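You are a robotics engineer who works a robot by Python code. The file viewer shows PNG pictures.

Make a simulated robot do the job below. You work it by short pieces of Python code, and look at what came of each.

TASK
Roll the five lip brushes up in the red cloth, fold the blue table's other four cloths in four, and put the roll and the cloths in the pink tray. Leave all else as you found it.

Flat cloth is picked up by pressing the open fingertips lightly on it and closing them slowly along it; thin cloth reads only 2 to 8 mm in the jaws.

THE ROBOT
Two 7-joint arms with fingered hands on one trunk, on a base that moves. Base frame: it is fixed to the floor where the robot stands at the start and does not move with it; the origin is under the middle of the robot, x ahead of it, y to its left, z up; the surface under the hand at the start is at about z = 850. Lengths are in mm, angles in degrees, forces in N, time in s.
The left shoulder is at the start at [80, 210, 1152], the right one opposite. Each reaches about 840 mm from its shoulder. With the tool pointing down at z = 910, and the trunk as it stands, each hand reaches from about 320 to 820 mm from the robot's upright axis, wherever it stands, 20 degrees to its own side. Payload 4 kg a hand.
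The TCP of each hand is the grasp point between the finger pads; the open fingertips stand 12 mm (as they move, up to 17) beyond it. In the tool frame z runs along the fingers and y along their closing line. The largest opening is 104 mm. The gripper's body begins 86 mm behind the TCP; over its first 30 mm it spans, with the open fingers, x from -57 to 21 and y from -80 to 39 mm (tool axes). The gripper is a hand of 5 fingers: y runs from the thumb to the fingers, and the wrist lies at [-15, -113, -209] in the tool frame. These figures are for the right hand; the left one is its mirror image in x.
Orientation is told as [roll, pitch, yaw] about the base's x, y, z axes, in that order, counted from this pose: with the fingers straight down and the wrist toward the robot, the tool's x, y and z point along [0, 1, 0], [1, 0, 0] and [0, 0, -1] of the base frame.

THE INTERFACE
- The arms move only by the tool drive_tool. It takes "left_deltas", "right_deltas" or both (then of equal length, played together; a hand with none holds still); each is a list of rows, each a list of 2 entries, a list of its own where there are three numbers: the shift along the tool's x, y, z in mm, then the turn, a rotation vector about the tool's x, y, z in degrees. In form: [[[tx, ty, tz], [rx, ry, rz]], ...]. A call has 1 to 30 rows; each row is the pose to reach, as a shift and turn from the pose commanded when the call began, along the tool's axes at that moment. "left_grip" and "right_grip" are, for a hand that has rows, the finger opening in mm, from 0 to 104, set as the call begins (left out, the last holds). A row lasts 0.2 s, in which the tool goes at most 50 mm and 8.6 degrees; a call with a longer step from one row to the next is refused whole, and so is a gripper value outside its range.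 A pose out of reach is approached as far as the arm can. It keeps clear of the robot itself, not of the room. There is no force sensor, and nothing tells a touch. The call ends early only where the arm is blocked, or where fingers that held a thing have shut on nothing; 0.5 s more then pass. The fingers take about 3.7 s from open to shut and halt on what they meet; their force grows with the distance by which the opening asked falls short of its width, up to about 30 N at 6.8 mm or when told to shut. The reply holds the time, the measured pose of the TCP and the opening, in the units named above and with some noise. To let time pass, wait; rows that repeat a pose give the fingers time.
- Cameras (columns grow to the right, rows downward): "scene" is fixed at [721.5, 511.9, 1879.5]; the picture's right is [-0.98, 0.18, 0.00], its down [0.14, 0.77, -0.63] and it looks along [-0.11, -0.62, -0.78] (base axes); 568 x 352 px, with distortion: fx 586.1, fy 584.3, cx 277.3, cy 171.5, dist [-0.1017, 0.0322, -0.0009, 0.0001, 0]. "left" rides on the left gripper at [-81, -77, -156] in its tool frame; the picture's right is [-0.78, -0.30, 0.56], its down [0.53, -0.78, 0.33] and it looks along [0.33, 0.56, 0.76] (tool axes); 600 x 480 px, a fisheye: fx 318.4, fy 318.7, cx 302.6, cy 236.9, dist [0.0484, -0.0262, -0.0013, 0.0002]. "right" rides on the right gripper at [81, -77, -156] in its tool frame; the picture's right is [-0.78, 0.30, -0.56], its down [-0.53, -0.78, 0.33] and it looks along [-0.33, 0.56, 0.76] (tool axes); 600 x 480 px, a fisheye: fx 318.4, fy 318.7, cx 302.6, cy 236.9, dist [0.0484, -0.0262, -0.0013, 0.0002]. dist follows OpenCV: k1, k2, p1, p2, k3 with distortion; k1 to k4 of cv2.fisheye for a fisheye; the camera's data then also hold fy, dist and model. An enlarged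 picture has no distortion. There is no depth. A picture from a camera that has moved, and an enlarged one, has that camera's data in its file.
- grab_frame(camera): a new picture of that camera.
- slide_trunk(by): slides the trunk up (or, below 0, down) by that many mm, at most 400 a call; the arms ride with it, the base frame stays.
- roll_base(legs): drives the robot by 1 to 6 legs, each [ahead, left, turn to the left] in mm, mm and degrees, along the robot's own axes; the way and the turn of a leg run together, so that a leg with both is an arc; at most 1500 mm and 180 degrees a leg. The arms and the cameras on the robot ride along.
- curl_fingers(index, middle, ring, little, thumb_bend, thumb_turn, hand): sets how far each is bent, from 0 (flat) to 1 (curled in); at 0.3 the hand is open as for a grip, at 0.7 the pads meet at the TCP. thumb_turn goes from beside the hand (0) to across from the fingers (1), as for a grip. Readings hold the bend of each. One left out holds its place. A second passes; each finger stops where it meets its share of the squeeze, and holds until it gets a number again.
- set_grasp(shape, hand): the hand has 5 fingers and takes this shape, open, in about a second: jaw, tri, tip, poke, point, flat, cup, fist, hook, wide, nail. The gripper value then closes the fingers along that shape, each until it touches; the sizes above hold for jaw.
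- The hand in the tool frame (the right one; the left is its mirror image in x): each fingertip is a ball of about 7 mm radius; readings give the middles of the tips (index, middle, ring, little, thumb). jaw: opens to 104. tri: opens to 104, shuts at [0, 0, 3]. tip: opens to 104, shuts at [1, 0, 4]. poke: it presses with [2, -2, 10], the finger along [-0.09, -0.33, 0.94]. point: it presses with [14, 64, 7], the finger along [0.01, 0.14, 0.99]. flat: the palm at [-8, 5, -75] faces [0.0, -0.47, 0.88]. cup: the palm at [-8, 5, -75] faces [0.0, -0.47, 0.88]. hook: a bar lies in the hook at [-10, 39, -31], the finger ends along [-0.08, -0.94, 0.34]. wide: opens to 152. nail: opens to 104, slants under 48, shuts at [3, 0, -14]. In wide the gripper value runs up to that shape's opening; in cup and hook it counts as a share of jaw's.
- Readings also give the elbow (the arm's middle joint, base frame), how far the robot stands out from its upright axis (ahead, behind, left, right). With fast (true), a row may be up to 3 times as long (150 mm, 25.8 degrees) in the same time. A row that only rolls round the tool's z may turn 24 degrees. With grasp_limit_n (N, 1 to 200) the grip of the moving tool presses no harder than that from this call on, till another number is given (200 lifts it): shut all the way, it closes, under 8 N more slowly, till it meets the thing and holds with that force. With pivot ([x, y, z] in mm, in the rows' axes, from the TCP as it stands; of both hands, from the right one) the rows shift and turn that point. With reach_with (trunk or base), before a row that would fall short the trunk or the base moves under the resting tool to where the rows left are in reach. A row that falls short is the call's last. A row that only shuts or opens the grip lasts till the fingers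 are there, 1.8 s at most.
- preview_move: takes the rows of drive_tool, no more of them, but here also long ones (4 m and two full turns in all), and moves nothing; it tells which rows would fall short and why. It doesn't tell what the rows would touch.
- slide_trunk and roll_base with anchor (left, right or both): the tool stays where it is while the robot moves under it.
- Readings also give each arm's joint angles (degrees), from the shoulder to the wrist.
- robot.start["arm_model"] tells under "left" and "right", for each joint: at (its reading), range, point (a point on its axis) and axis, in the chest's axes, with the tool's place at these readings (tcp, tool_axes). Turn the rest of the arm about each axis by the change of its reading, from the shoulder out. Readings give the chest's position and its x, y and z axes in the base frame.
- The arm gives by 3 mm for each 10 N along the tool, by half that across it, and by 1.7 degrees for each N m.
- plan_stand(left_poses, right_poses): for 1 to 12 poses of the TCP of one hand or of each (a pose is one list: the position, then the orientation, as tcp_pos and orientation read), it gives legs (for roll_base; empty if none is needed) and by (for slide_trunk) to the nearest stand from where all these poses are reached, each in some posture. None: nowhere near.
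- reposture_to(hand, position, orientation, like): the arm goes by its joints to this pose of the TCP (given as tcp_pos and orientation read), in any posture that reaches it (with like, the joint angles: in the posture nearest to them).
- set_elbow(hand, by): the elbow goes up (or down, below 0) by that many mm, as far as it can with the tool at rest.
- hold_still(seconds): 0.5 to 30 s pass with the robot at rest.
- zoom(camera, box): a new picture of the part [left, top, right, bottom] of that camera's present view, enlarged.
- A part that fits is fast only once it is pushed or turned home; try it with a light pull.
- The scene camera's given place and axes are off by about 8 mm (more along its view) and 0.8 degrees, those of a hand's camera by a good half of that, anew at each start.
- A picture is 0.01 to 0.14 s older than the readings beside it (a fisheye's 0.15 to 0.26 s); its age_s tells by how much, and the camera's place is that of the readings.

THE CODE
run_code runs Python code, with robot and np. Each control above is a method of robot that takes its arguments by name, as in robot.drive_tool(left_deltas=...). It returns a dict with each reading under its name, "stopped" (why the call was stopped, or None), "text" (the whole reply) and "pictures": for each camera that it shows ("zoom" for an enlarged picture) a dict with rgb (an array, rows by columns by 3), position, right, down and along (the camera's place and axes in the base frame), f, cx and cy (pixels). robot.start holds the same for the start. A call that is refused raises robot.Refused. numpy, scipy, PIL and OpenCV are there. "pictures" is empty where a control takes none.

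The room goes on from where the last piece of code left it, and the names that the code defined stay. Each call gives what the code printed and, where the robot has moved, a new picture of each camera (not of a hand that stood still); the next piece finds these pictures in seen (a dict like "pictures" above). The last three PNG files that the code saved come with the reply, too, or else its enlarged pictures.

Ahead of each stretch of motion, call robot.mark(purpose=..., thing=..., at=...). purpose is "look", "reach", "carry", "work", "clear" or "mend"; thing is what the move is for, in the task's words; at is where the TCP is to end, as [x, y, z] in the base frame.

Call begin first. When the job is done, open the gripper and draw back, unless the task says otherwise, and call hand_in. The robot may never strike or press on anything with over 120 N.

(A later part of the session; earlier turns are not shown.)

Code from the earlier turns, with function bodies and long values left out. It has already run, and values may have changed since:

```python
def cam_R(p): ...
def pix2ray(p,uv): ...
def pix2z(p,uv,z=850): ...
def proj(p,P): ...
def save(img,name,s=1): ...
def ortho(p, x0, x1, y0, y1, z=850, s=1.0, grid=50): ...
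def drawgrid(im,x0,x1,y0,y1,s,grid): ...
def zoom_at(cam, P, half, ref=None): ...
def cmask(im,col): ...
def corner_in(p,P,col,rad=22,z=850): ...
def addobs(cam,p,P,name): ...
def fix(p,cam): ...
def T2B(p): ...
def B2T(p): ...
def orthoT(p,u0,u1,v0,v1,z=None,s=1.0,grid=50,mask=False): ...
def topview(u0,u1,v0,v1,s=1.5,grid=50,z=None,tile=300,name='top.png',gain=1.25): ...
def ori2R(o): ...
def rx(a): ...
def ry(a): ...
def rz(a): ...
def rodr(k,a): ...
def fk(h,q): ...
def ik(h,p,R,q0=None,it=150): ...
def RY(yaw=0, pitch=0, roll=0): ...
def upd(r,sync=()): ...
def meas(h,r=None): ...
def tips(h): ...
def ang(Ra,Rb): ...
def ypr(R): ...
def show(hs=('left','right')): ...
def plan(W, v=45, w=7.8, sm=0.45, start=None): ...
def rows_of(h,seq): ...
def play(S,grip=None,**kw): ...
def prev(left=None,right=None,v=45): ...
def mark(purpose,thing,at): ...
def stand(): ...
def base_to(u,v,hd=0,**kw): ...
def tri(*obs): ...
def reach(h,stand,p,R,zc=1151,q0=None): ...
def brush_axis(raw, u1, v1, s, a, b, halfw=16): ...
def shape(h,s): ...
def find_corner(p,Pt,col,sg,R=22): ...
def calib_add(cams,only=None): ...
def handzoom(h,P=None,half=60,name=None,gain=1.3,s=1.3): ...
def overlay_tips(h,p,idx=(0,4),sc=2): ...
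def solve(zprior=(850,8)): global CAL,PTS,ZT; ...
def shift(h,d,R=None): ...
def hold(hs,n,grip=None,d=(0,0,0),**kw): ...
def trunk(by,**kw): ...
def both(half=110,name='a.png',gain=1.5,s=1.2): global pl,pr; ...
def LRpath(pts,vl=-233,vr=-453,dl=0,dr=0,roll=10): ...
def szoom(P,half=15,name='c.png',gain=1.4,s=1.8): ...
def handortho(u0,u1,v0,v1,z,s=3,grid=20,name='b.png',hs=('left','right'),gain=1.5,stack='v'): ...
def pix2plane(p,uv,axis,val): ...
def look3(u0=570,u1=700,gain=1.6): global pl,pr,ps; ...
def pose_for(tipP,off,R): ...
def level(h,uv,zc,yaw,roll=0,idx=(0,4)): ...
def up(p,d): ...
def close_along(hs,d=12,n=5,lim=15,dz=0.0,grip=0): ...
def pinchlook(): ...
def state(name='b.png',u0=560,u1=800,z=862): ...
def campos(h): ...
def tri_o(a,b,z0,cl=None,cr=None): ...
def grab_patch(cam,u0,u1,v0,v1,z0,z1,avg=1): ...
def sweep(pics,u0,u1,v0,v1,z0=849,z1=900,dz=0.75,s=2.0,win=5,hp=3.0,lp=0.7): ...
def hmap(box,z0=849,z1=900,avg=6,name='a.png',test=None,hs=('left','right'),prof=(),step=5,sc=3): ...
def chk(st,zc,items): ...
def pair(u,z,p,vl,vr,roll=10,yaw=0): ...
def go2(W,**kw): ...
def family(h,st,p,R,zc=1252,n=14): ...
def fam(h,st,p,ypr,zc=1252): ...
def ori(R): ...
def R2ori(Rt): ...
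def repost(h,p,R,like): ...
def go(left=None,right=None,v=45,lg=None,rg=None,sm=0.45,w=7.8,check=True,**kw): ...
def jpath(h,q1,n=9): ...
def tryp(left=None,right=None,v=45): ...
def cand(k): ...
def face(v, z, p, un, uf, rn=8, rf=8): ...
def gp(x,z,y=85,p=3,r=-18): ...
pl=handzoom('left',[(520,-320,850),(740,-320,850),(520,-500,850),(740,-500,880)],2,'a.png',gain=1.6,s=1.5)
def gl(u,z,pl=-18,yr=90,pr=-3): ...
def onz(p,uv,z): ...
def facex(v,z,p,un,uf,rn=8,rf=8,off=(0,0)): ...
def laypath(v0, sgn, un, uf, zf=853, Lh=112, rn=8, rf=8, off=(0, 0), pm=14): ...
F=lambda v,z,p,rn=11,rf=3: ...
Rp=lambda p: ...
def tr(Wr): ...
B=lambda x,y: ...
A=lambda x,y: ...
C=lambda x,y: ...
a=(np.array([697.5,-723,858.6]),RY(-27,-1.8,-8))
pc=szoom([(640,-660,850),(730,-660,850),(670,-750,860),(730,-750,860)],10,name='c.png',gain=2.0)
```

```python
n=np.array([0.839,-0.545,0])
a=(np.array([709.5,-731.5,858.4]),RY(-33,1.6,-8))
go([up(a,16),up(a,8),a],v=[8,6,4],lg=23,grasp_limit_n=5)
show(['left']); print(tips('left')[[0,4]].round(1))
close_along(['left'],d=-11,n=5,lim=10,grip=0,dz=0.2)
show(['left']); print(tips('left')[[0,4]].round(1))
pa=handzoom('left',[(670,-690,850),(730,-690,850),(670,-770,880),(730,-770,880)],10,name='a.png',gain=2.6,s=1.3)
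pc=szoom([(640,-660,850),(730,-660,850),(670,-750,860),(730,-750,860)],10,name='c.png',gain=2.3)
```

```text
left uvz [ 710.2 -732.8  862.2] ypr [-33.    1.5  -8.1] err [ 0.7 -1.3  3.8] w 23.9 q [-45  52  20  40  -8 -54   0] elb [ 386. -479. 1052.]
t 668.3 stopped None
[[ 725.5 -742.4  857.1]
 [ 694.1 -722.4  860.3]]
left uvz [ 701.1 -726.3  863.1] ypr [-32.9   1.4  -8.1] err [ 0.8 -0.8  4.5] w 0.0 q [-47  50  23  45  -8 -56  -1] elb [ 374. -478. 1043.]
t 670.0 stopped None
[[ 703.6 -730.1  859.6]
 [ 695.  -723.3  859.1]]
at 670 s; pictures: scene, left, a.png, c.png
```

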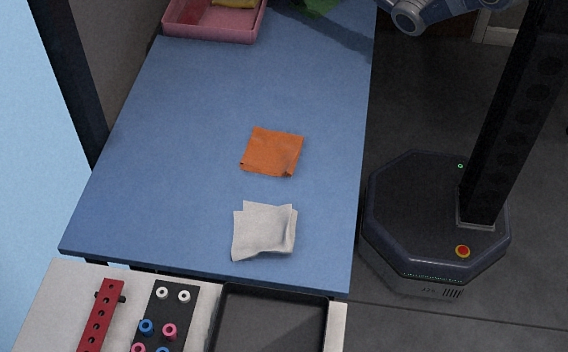

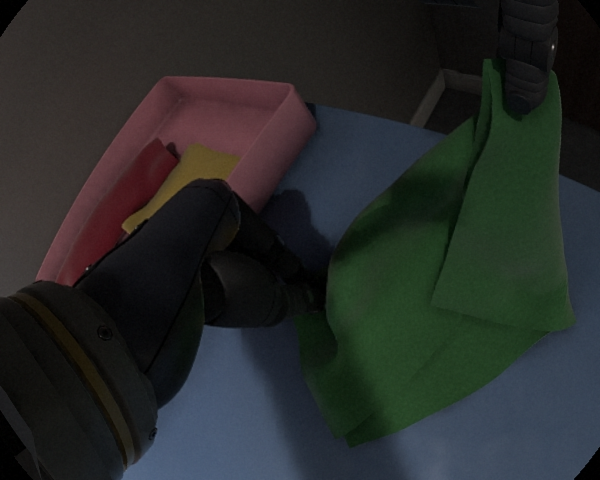

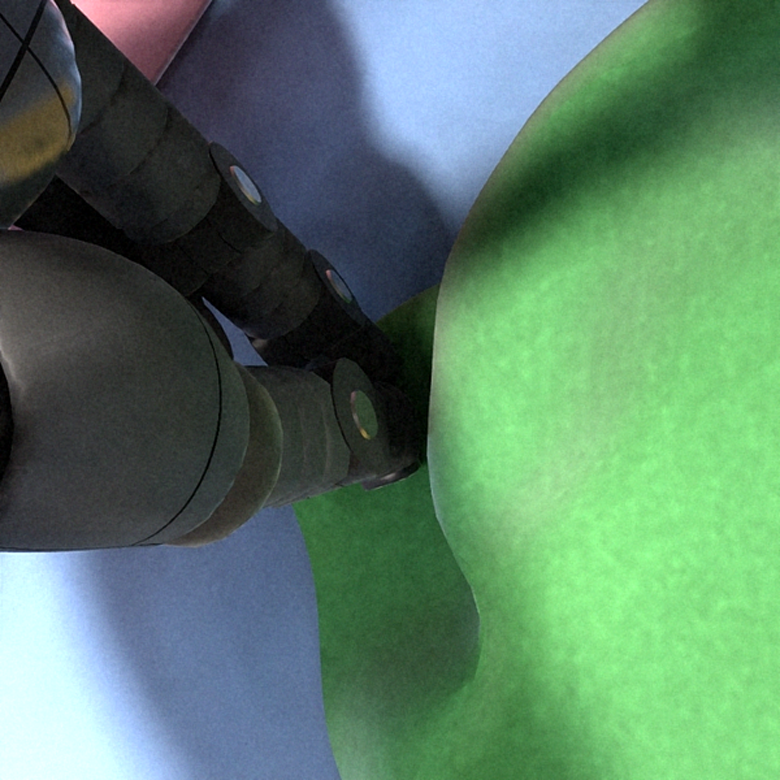

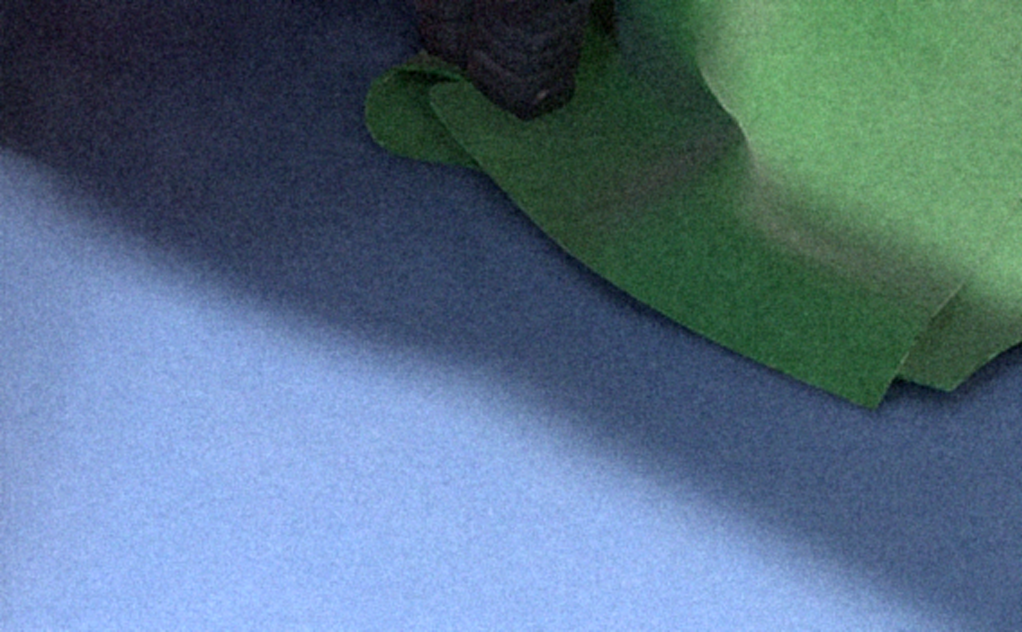

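```python
go([shift('left',(0,1,9)),shift('left',(-2,6,22))],v=[4,8])
show(['left']); print(tips('left')[[0,4]].round(1))
pa=handzoom('left',[(670,-690,860),(730,-690,860),(670,-770,890),(730,-770,890)],10,name='a.png',gain=2.6,s=1.3)
pc=szoom([(640,-660,850),(730,-660,850),(670,-750,860),(730,-750,860)],10,name='c.png',gain=2.3)
```

```text
left uvz [ 697.9 -719.5  880.9] ypr [-33.    1.6  -8.1] err [-0.4  0.   0.3] w 0.0 q [-48  49  23  50  -8 -61  -2] elb [ 371. -477. 1040.]
t 671.9 stopped None
[[ 700.4 -724.   876.8]
 [ 693.8 -715.9  878.3]]
at 674 s; pictures: scene, left, a.png, c.png
```

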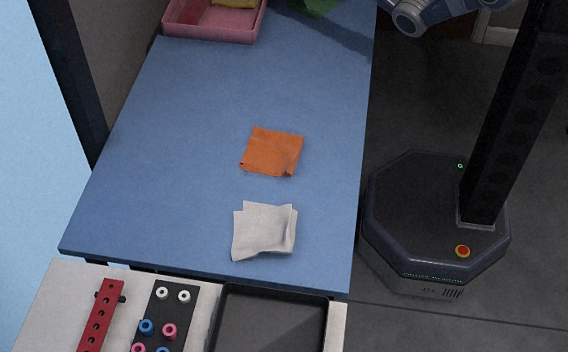

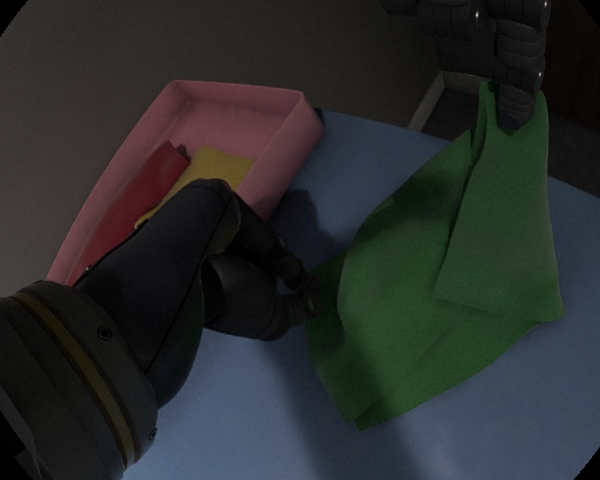

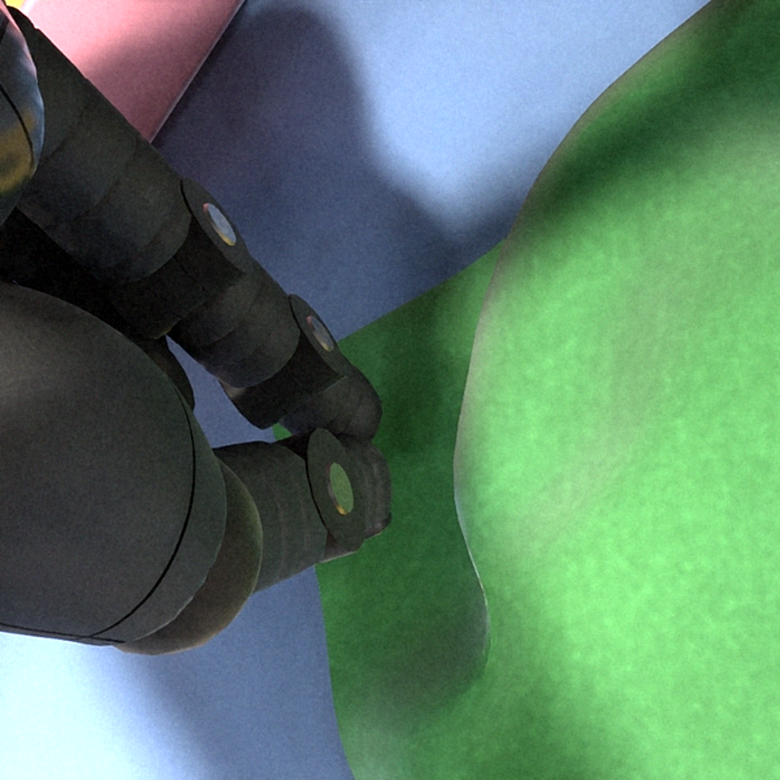

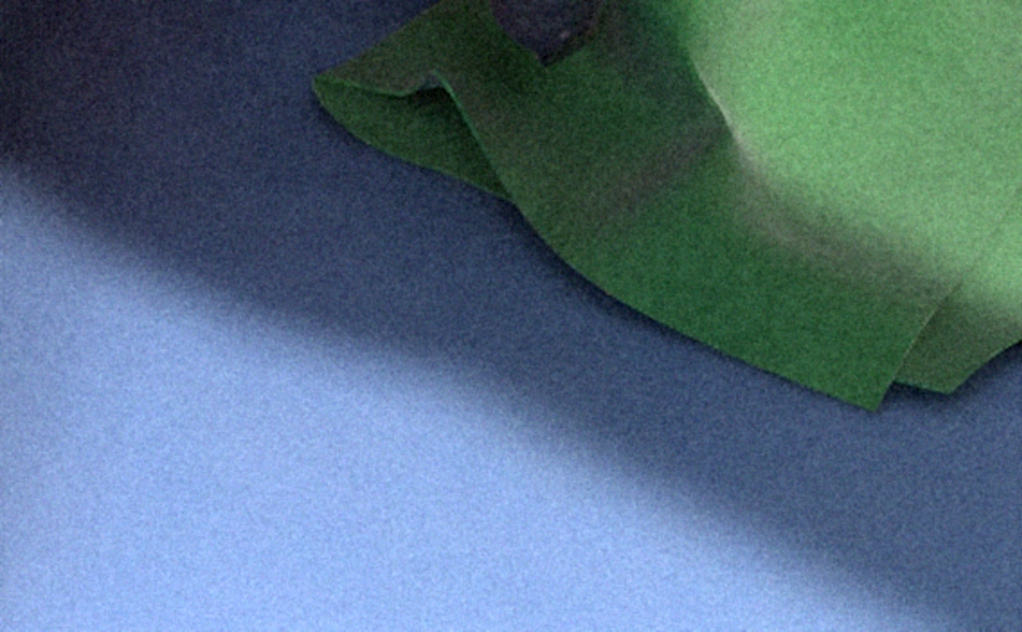

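```python
print(onz(pc,(312/1.8,85/1.8),856))
go([shift('left',(12,-8,-3))],v=5,lg=24,grasp_limit_n=5)
hold(['left'],1)
show(['left']); print(tips('left')[[0,4]].round(1))
handortho(600,750,-790,-640,855,s=5,grid=10,hs=('left',),gain=2.4)
topview(600,750,-770,-640,s=5,grid=10,z=855,gain=2.2)
```

```text
[ 723.3 -715.9  856. ]
left uvz [ 709.7 -727.8  876.7] ypr [-33.    1.7  -8. ] err [-0.5 -0.3 -0.9] w 24.1 q [-46  52  22  44  -9 -58  -2] elb [ 382. -481. 1051.]
t 675.9 stopped None
[[ 725.9 -739.5  872.5]
 [ 691.7 -716.8  874. ]]
at 676 s; pictures: scene, left, b.png, top.png
```

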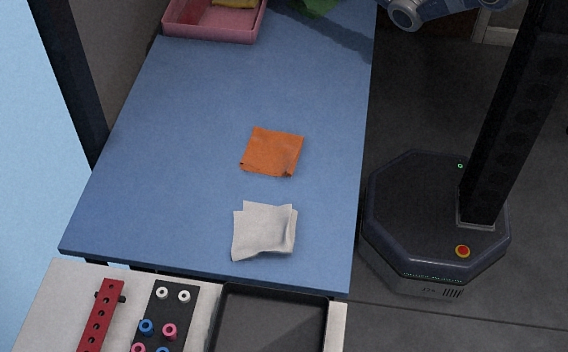

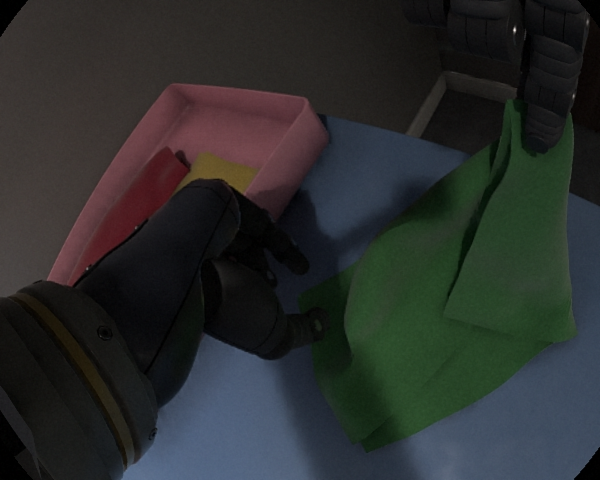

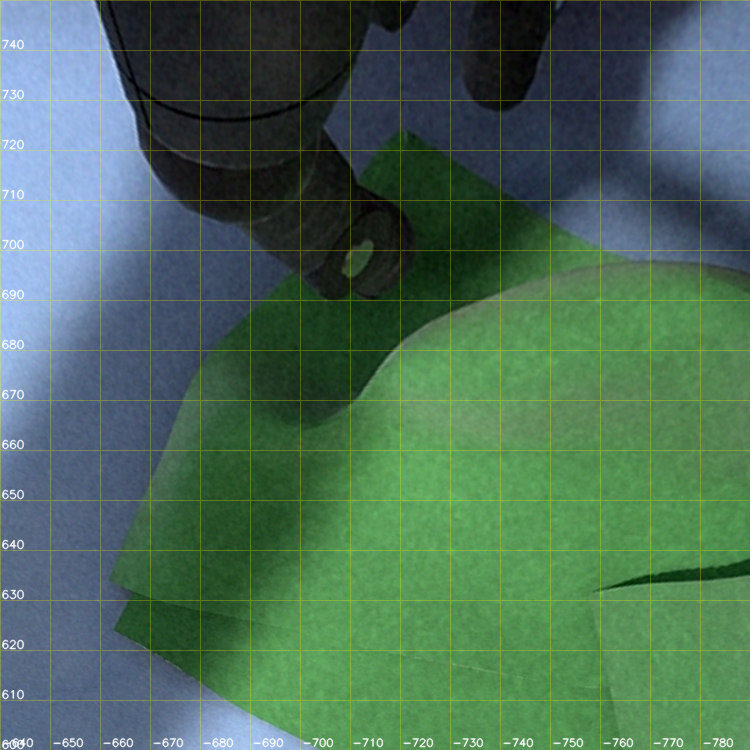

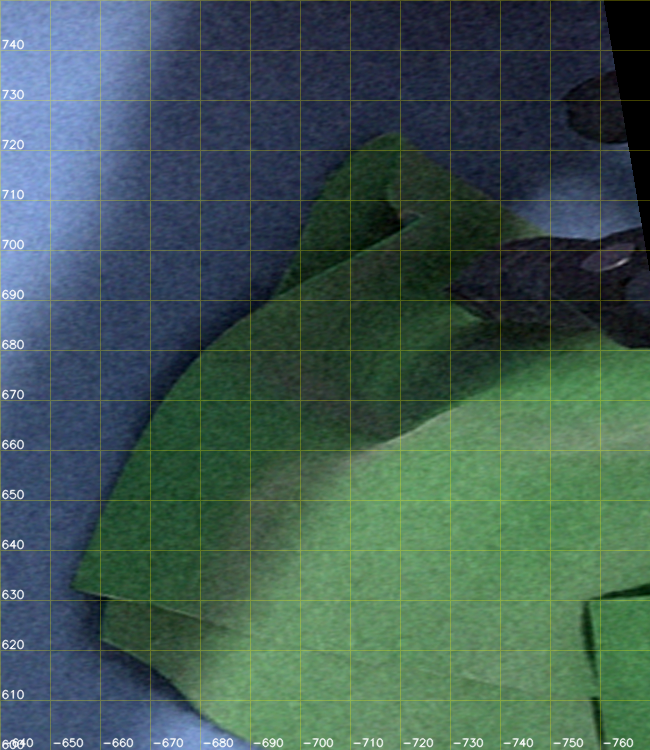

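```python
a=(np.array([706.5,-724.5,858.4]),RY(-31,1.5,-8))
go([up(a,(1,-0.5,8)),a],v=[7,4],grasp_limit_n=5)
show(['left']); print(tips('left')[[0,4]].round(1))
close_along(['left'],d=12,n=5,lim=10,grip=0,dz=0.3)
show(['left']); print(tips('left')[[0,4]].round(1))
pa=handzoom('left',[(670,-690,850),(730,-690,850),(670,-770,880),(730,-770,880)],10,name='a.png',gain=2.6,s=1.3)
pc=szoom([(640,-660,850),(740,-660,850),(670,-750,860),(740,-750,860)],10,name='c.png',gain=2.3)
```

```text
left uvz [ 707.5 -726.   862.6] ypr [-31.2   1.3  -8.1] err [ 1.  -1.5  4.2] w 23.0 q [-47  50  22  43 -10 -55   1] elb [ 377. -478. 1045.]
t 677.3 stopped None
[[ 723.8 -736.9  858.4]
 [ 690.2 -715.6  860.4]]
left uvz [ 717.  -731.8  862.8] ypr [-31.2   1.5  -8.1] err [ 0.2 -1.1  4.1] w 0.0 q [-45  53  22  38 -10 -54   1] elb [ 388. -482. 1057.]
t 679.0 stopped None
[[ 718.9 -735.4  859.8]
 [ 707.2 -727.5  860.3]]
at 679 s; pictures: scene, left, a.png, c.png
```

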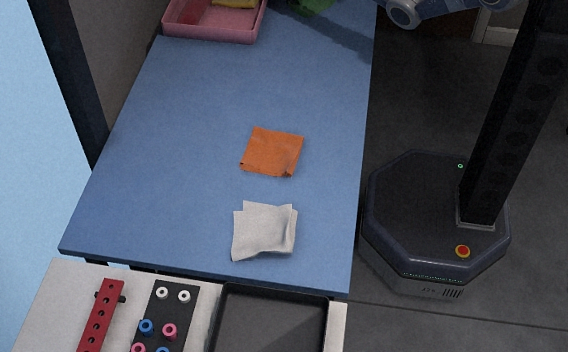

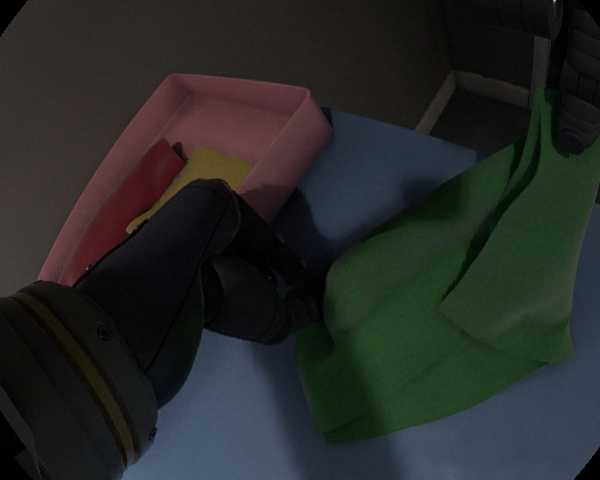

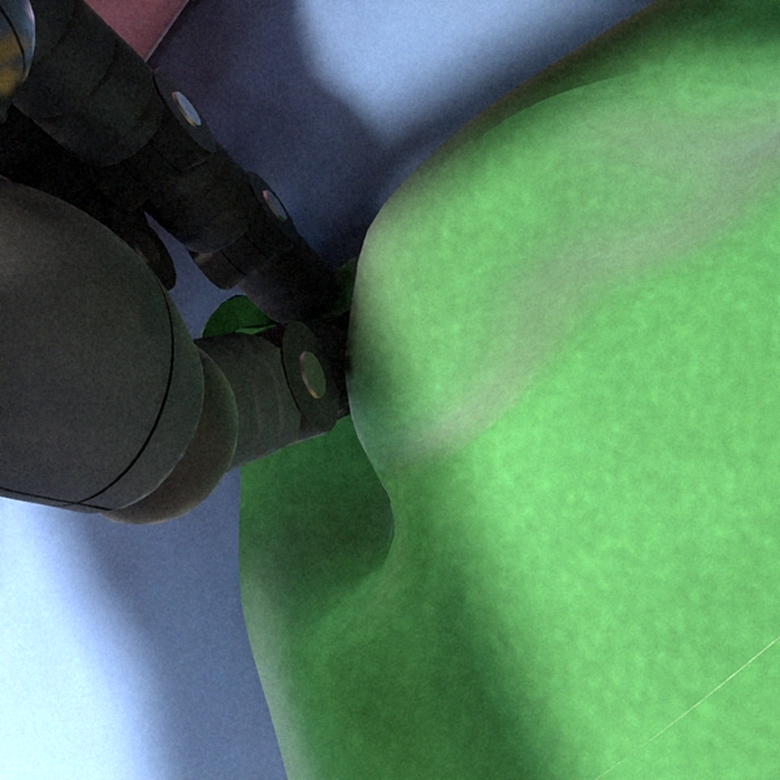

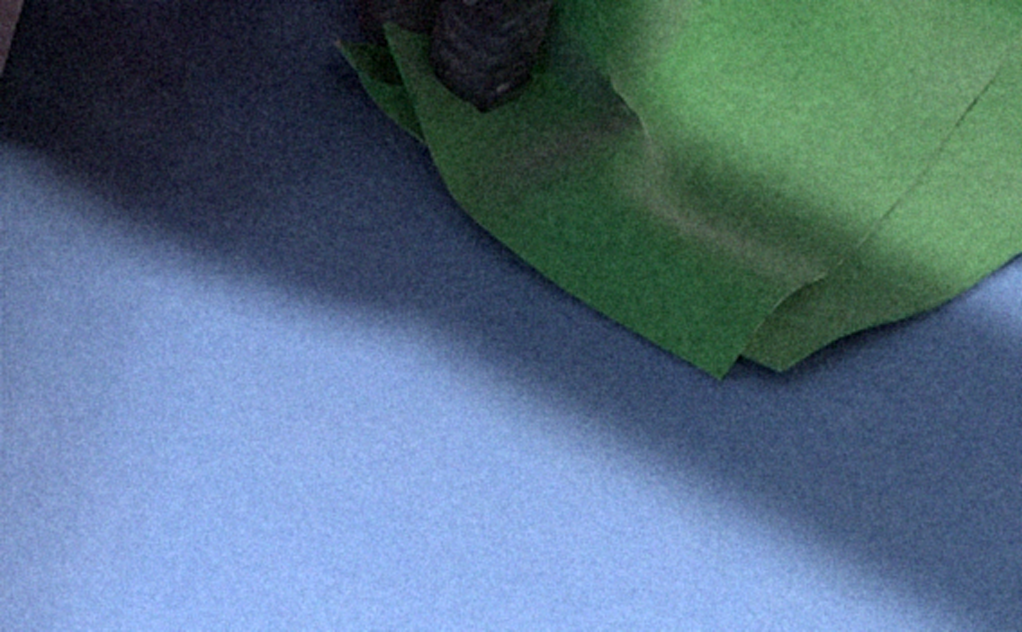

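```python
go([shift('left',(0,1,10)),shift('left',(-4,14,32),RY(-26,0,-8))],v=[4,9])
show(['left']); t=tips('left')[[0,4]]; print(t.round(1),np.linalg.norm(t[0]-t[1]))
pa=handzoom('left',[(670,-690,860),(730,-690,860),(670,-770,900),(730,-770,900)],14,name='a.png',gain=2.6,s=1.3)
pc=szoom([(640,-660,850),(740,-660,850),(670,-750,860),(740,-750,860)],10,name='c.png',gain=2.3)
```

```text
left uvz [ 712.7 -717.3  891. ] ypr [-25.9   0.   -7.7] err [-0.1 -0.6  0.3] w 0.0 q [-48  49  22  50 -13 -59   7] elb [ 371. -479. 1041.]
t 680.9 stopped None
[[ 715.  -720.8  888.1]
 [ 703.  -713.8  888.3]] 13.94166417613055
at 681 s; pictures: scene, left, a.png, c.png
```

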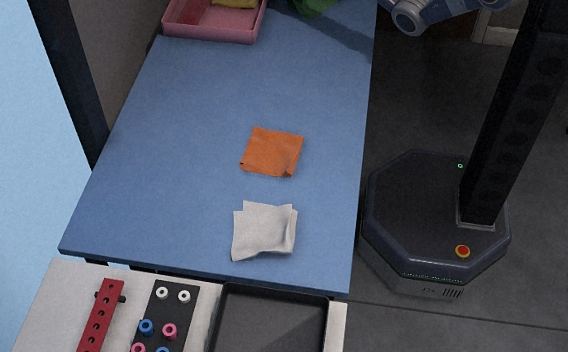

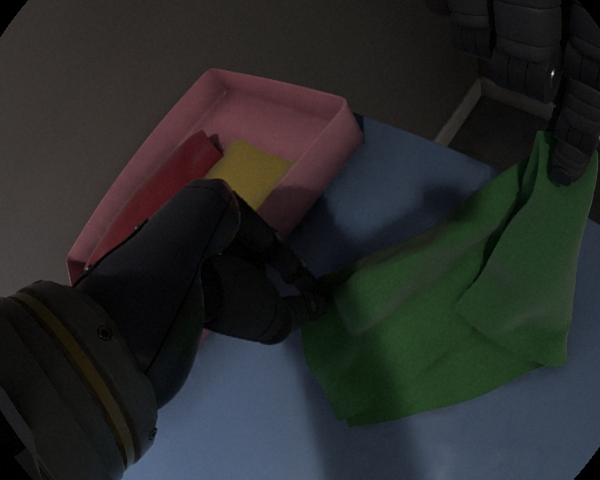

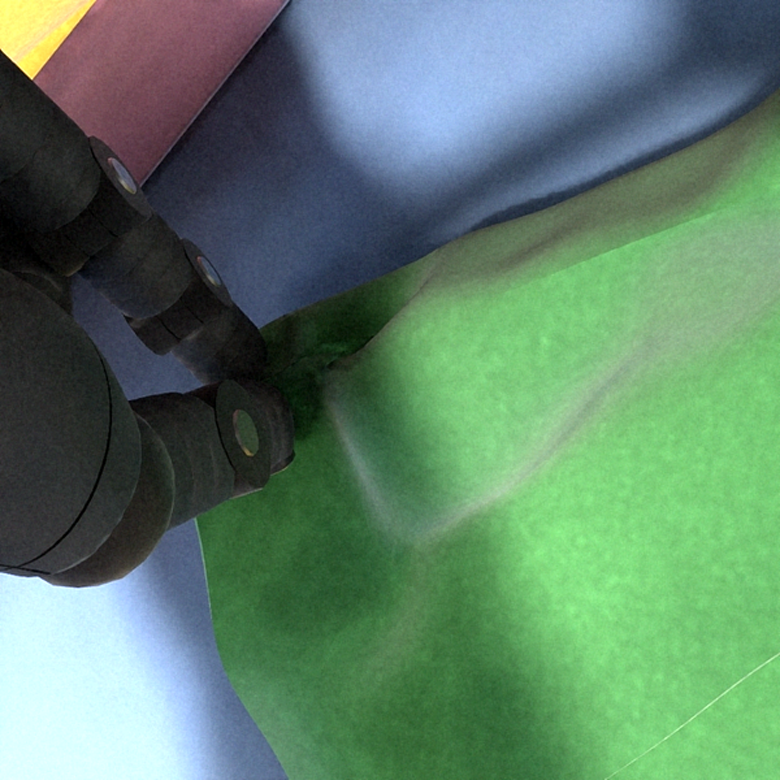

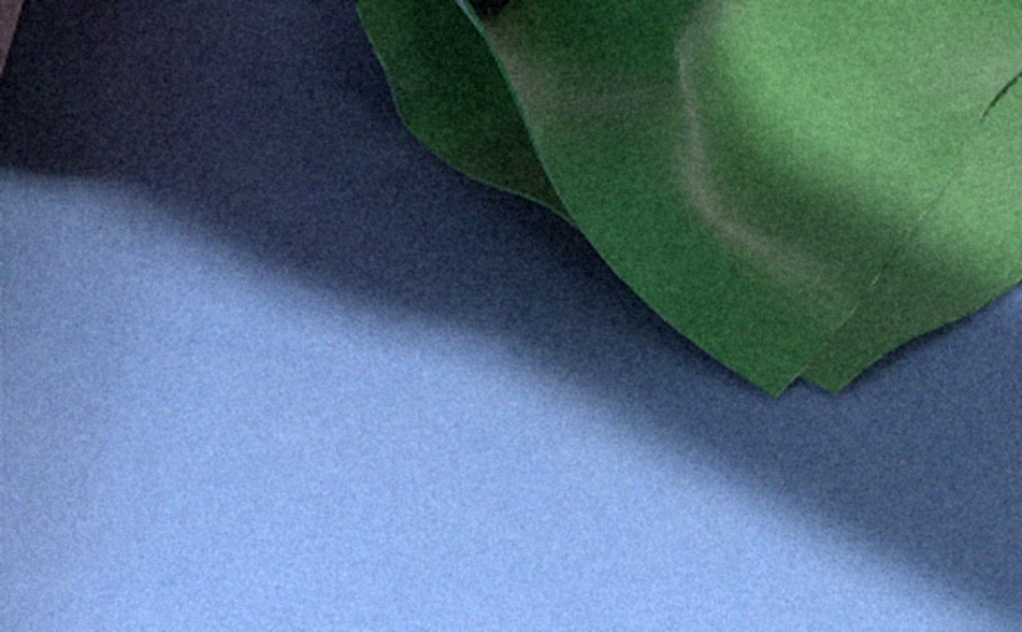

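```python
L=[((700,-660,945),RY(-20,-3,-9)),((695,-540,995),RY(-8,-8,-10)),((690,-419,1005),RY(0,-10,-10))]
Rr=[((645,-820,990),RY(58,-18,8)),((678,-735,1003),RY(22,-12,10)),((690,-627,1005),RY(0,-11,10))]
print(tryp(L,Rr,v=20))
go(L,Rr,v=20,w=6)
show()
both(190,gain=2.0)
pc=szoom([(640,-380,860),(740,-380,860),(690,-420,1010),(690,-640,860)],20,name='c.png',gain=2.0)
```

```text
(18, 'every row is in reach')
left uvz [ 689.9 -419.  1004.4] ypr [-0.  -9.8 -9.9] err [-0.1 -0.  -0.6] w 0.0 q [-38  28  35 108  -8 -84   0] elb [ 325. -402.  979.]
right uvz [ 690.4 -626.8 1005.3] ypr [ -0.1 -11.1  10.2] err [0.4 0.2 0.3] w 0.0 q [ 36  38 -60 109  16 -79  40] elb [ 364. -850. 1008.]
t 685.0 stopped None
at 685 s; pictures: scene, right, left, a.png, c.png
```

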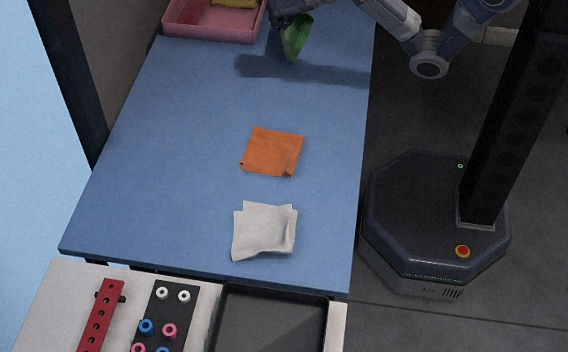

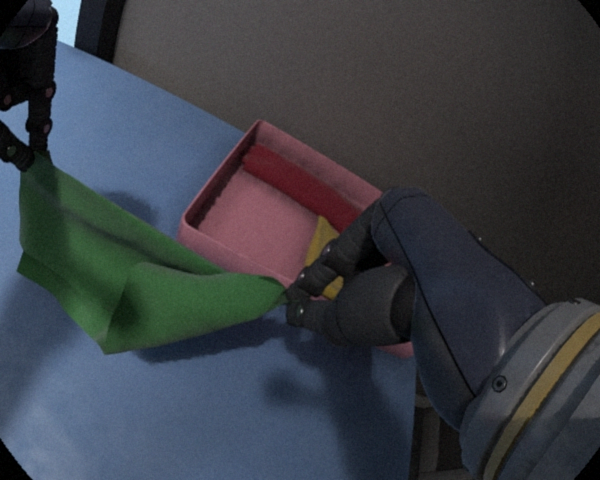

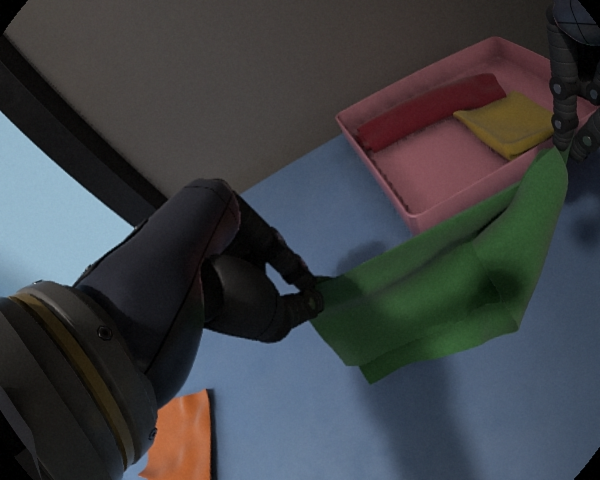

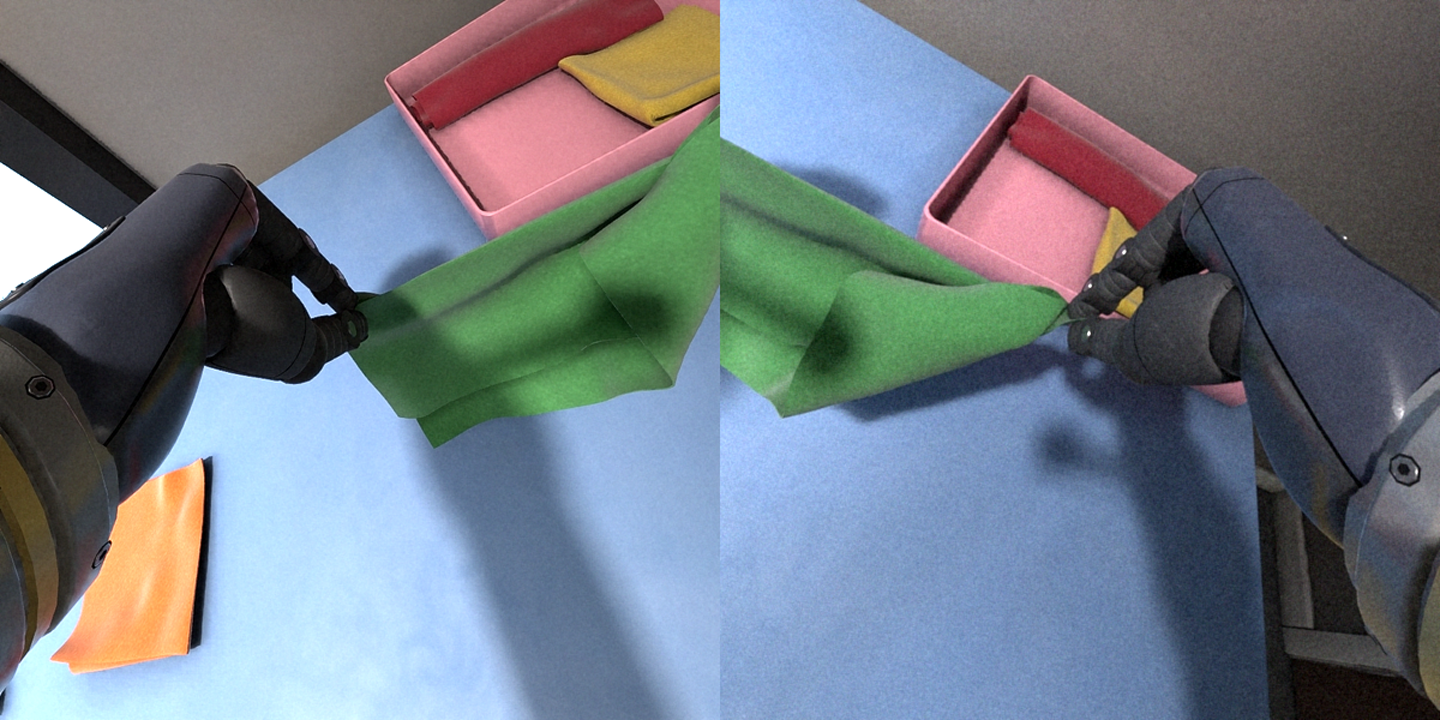

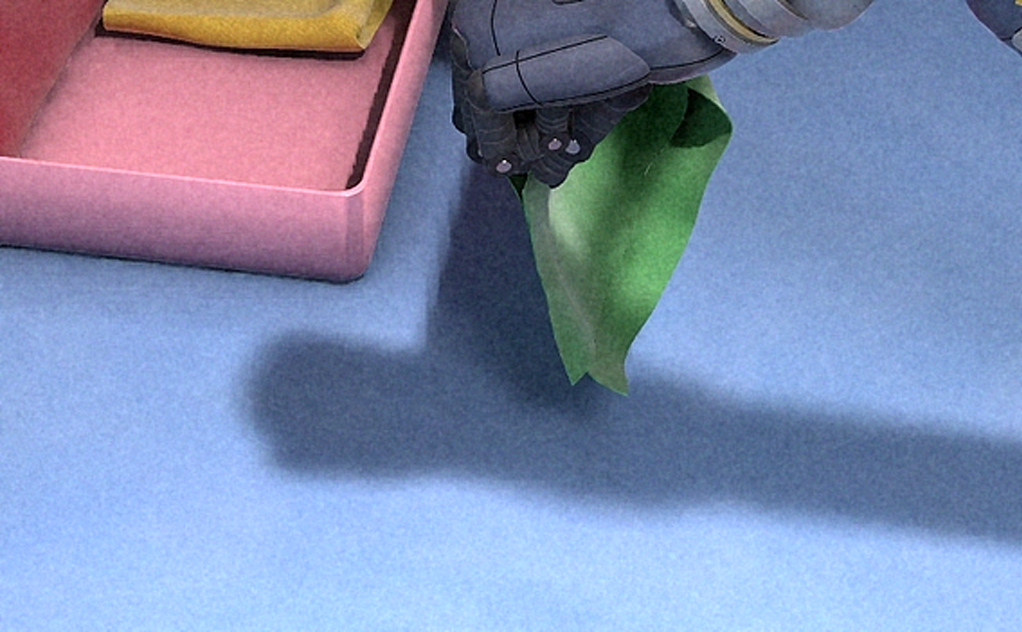

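```python
T=[(690,-640,1015),(690,-560,1015),(690,-640,950),(660,-560,950)]
pa=handzoom('left',T,15,name='a.png',gain=2.8,s=1.5)
pb=handzoom('right',T,20,name='b.png',gain=2.8,s=1.5)
T2=[(690,-640,1015),(690,-480,1015),(690,-640,880),(640,-480,880)]
pb2=handzoom('right',T2,20,name='c.png',gain=2.4,s=1.5)
```

```text
at 685 s; pictures: a.png, b.png, c.png
```

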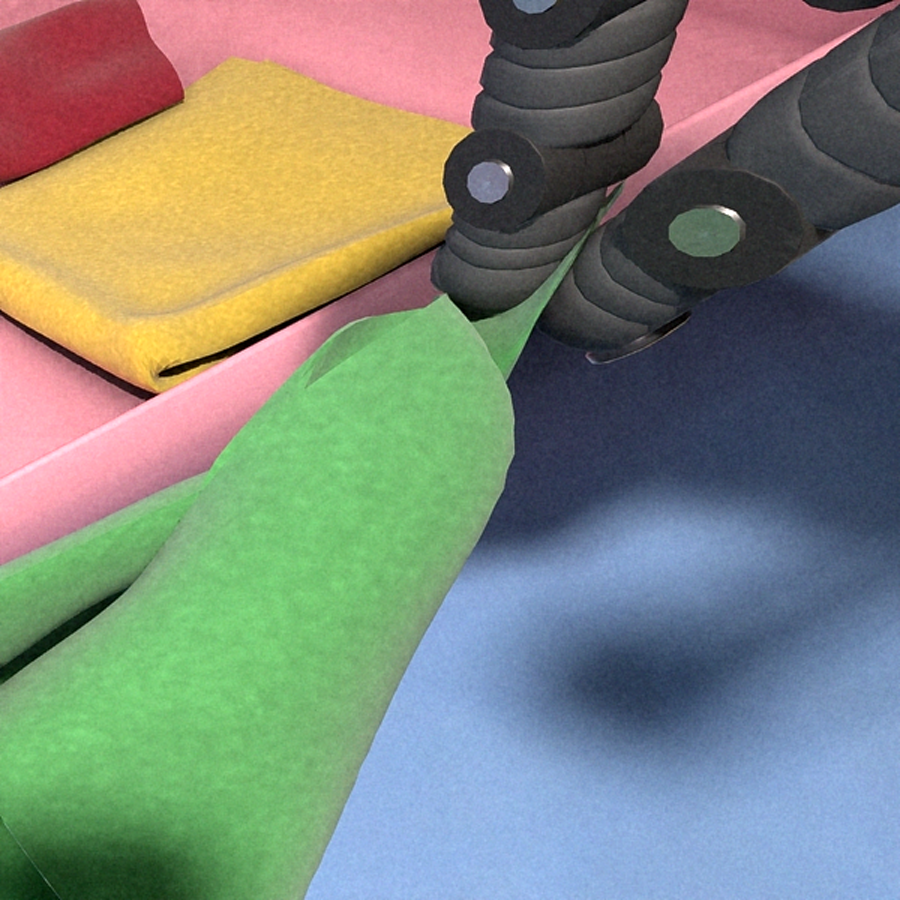

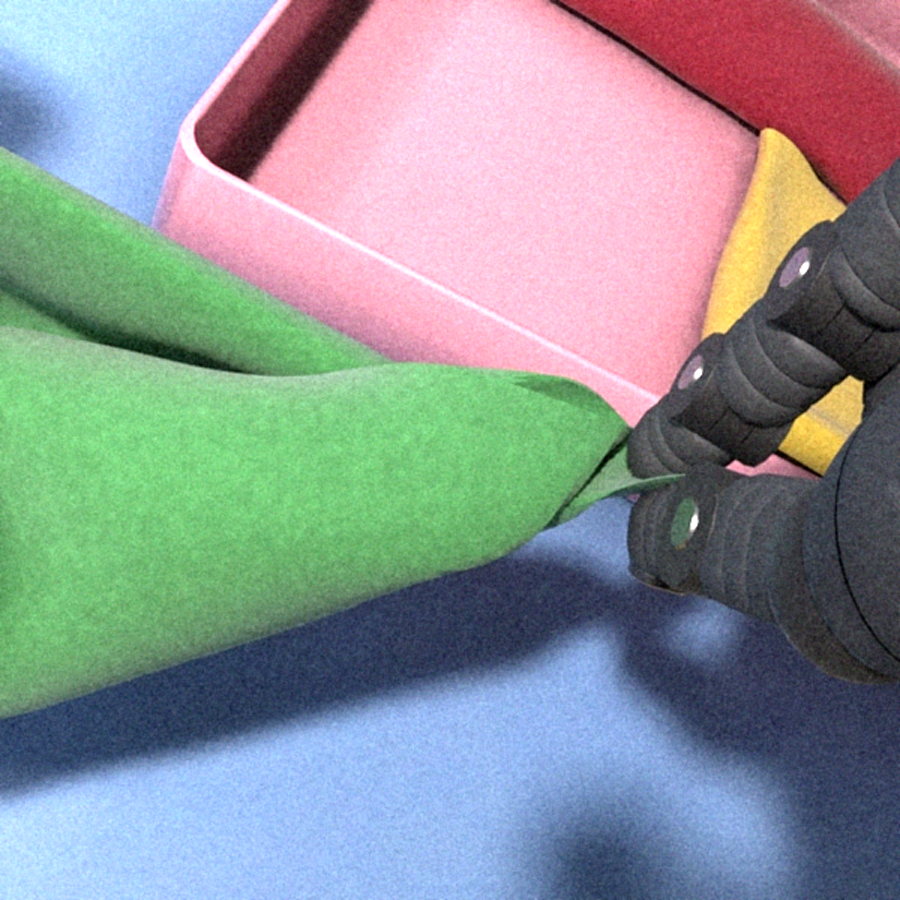

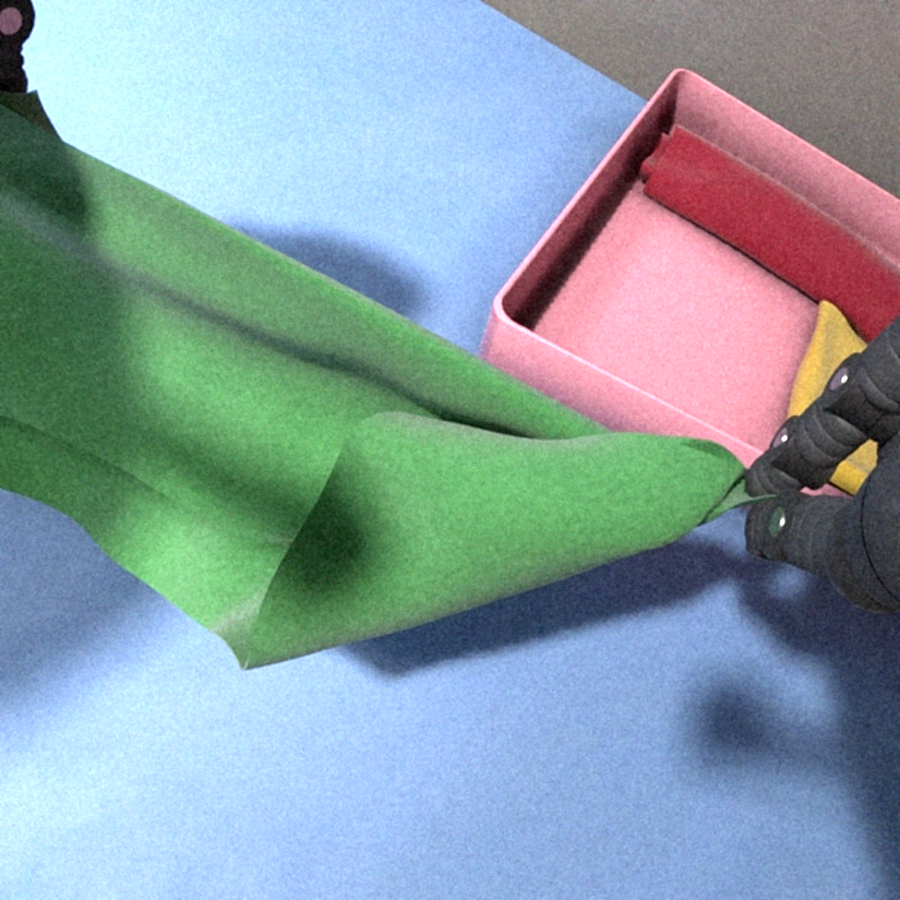

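```python
vl,vr=-418,-628
W=[pair(625,1008,-2,vl,vr),pair(575,995,4,vl,vr),pair(585,978,10,vl,vr),pair(612,962,14,vl,vr),pair(645,935,16,vl,vr),pair(678,903,16,vl,vr),pair(700,880,14,vl,vr)]
print(tryp([w[0] for w in W],[w[1] for w in W],v=16))
st=stand()
for h,vv,ro in (('left',vl,-10),('right',vr,10)):
    fam(h,st,(575,vv,995),(0,4,ro)); fam(h,st,(700,vv,880),(0,14,ro))
A=lambda x,y:(pl,(x/1.2,y/1.2)); C=lambda x,y:(pc,(x/1.8,y/1.8))
print(tri(A(400,416),C(572,384)),tri(A(436,447),C(627,394)))
```

```text
(19, 'every row is in reach')
left (575, -418, 995) (0, 4, -10) 14
     (9, [-26, 19, 15, 122, -3, -106, 12], [300, -351, 962])
     (25, [-75, 58, 84, 122, -37, -89, -32], [276, -560, 1091])
     (21, [-70, 103, 110, 122, -54, -56, -65], [314, -588, 1329])
left (700, -418, 880) (0, 14, -10) 14
     (29, [-22, 32, 21, 79, -4, -86, 5], [362, -372, 989])
     (44, [-50, 62, 87, 79, -43, -71, -28], [384, -526, 1110])
     (2, [-31, 103, 145, 79, -87, -30, -52], [473, -467, 1334])
right (575, -628, 995) (0, 4, 10) 12
     (9, [13, 20, -28, 122, 9, -106, 25], [315, -759, 965])
     (25, [51, 62, -87, 122, 40, -85, 67], [381, -948, 1109])
     (25, [51, 64, -88, 122, 41, -84, 69], [384, -952, 1119])
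right (700, -628, 880) (0, 14, 10) 14
     (31, [12, 33, -28, 79, 16, -84, 22], [375, -769, 992])
     (52, [36, 68, -95, 79, 56, -60, 55], [447, -908, 1142])
     (52, [36, 68, -95, 79, 56, -60, 55], [447, -908, 1142])
(array([ 668.7, -402.6,  904.9]), [0.4, 0.4]) (array([ 647.5, -414.5,  892.6]), [0.7, 0.7])
at 685 s; pictures: scene
```

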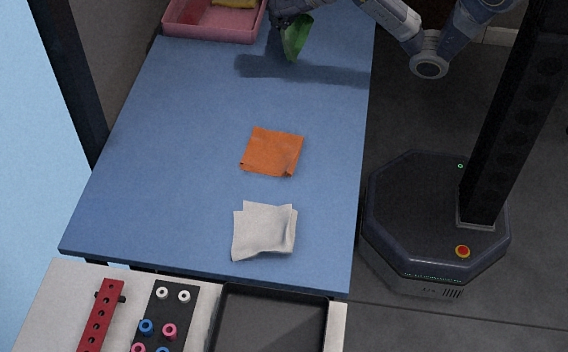

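```python
W=[pair(635,1000,-4,vl,vr),pair(604,978,2,vl,vr),pair(622,960,8,vl,vr),pair(652,936,12,vl,vr),pair(680,905,14,vl,vr),pair(700,881,12,vl,vr)]
mark('mend','green cloth',(700,-523,881))
go2(W,v=[20,14,12,16,14,10])
show()
both(190,gain=2.0)
handortho(540,760,-680,-370,855,s=2.3,grid=20,stack='h',gain=1.8)
pc=szoom([(560,-390,850),(740,-390,850),(560,-660,860),(740,-660,860)],10,name='c.png',gain=1.8)
```

```text
left uvz [ 699.8 -418.3  880.8] ypr [ -0.   12.1 -10.2] err [-0.2 -0.3 -0.2] w 0.0 q [-31  33  35  82  -9 -84   0] elb [ 352. -401.  990.]
right uvz [ 700.4 -627.6  880.8] ypr [-0.3 10.9 10. ] err [ 0.4  0.4 -0.2] w 0.0 q [ 29  40 -58  83  28 -77  36] elb [ 386. -839. 1015.]
t 689.9 stopped None
at 690 s; pictures: scene, right, left, a.png, b.png, c.png
```

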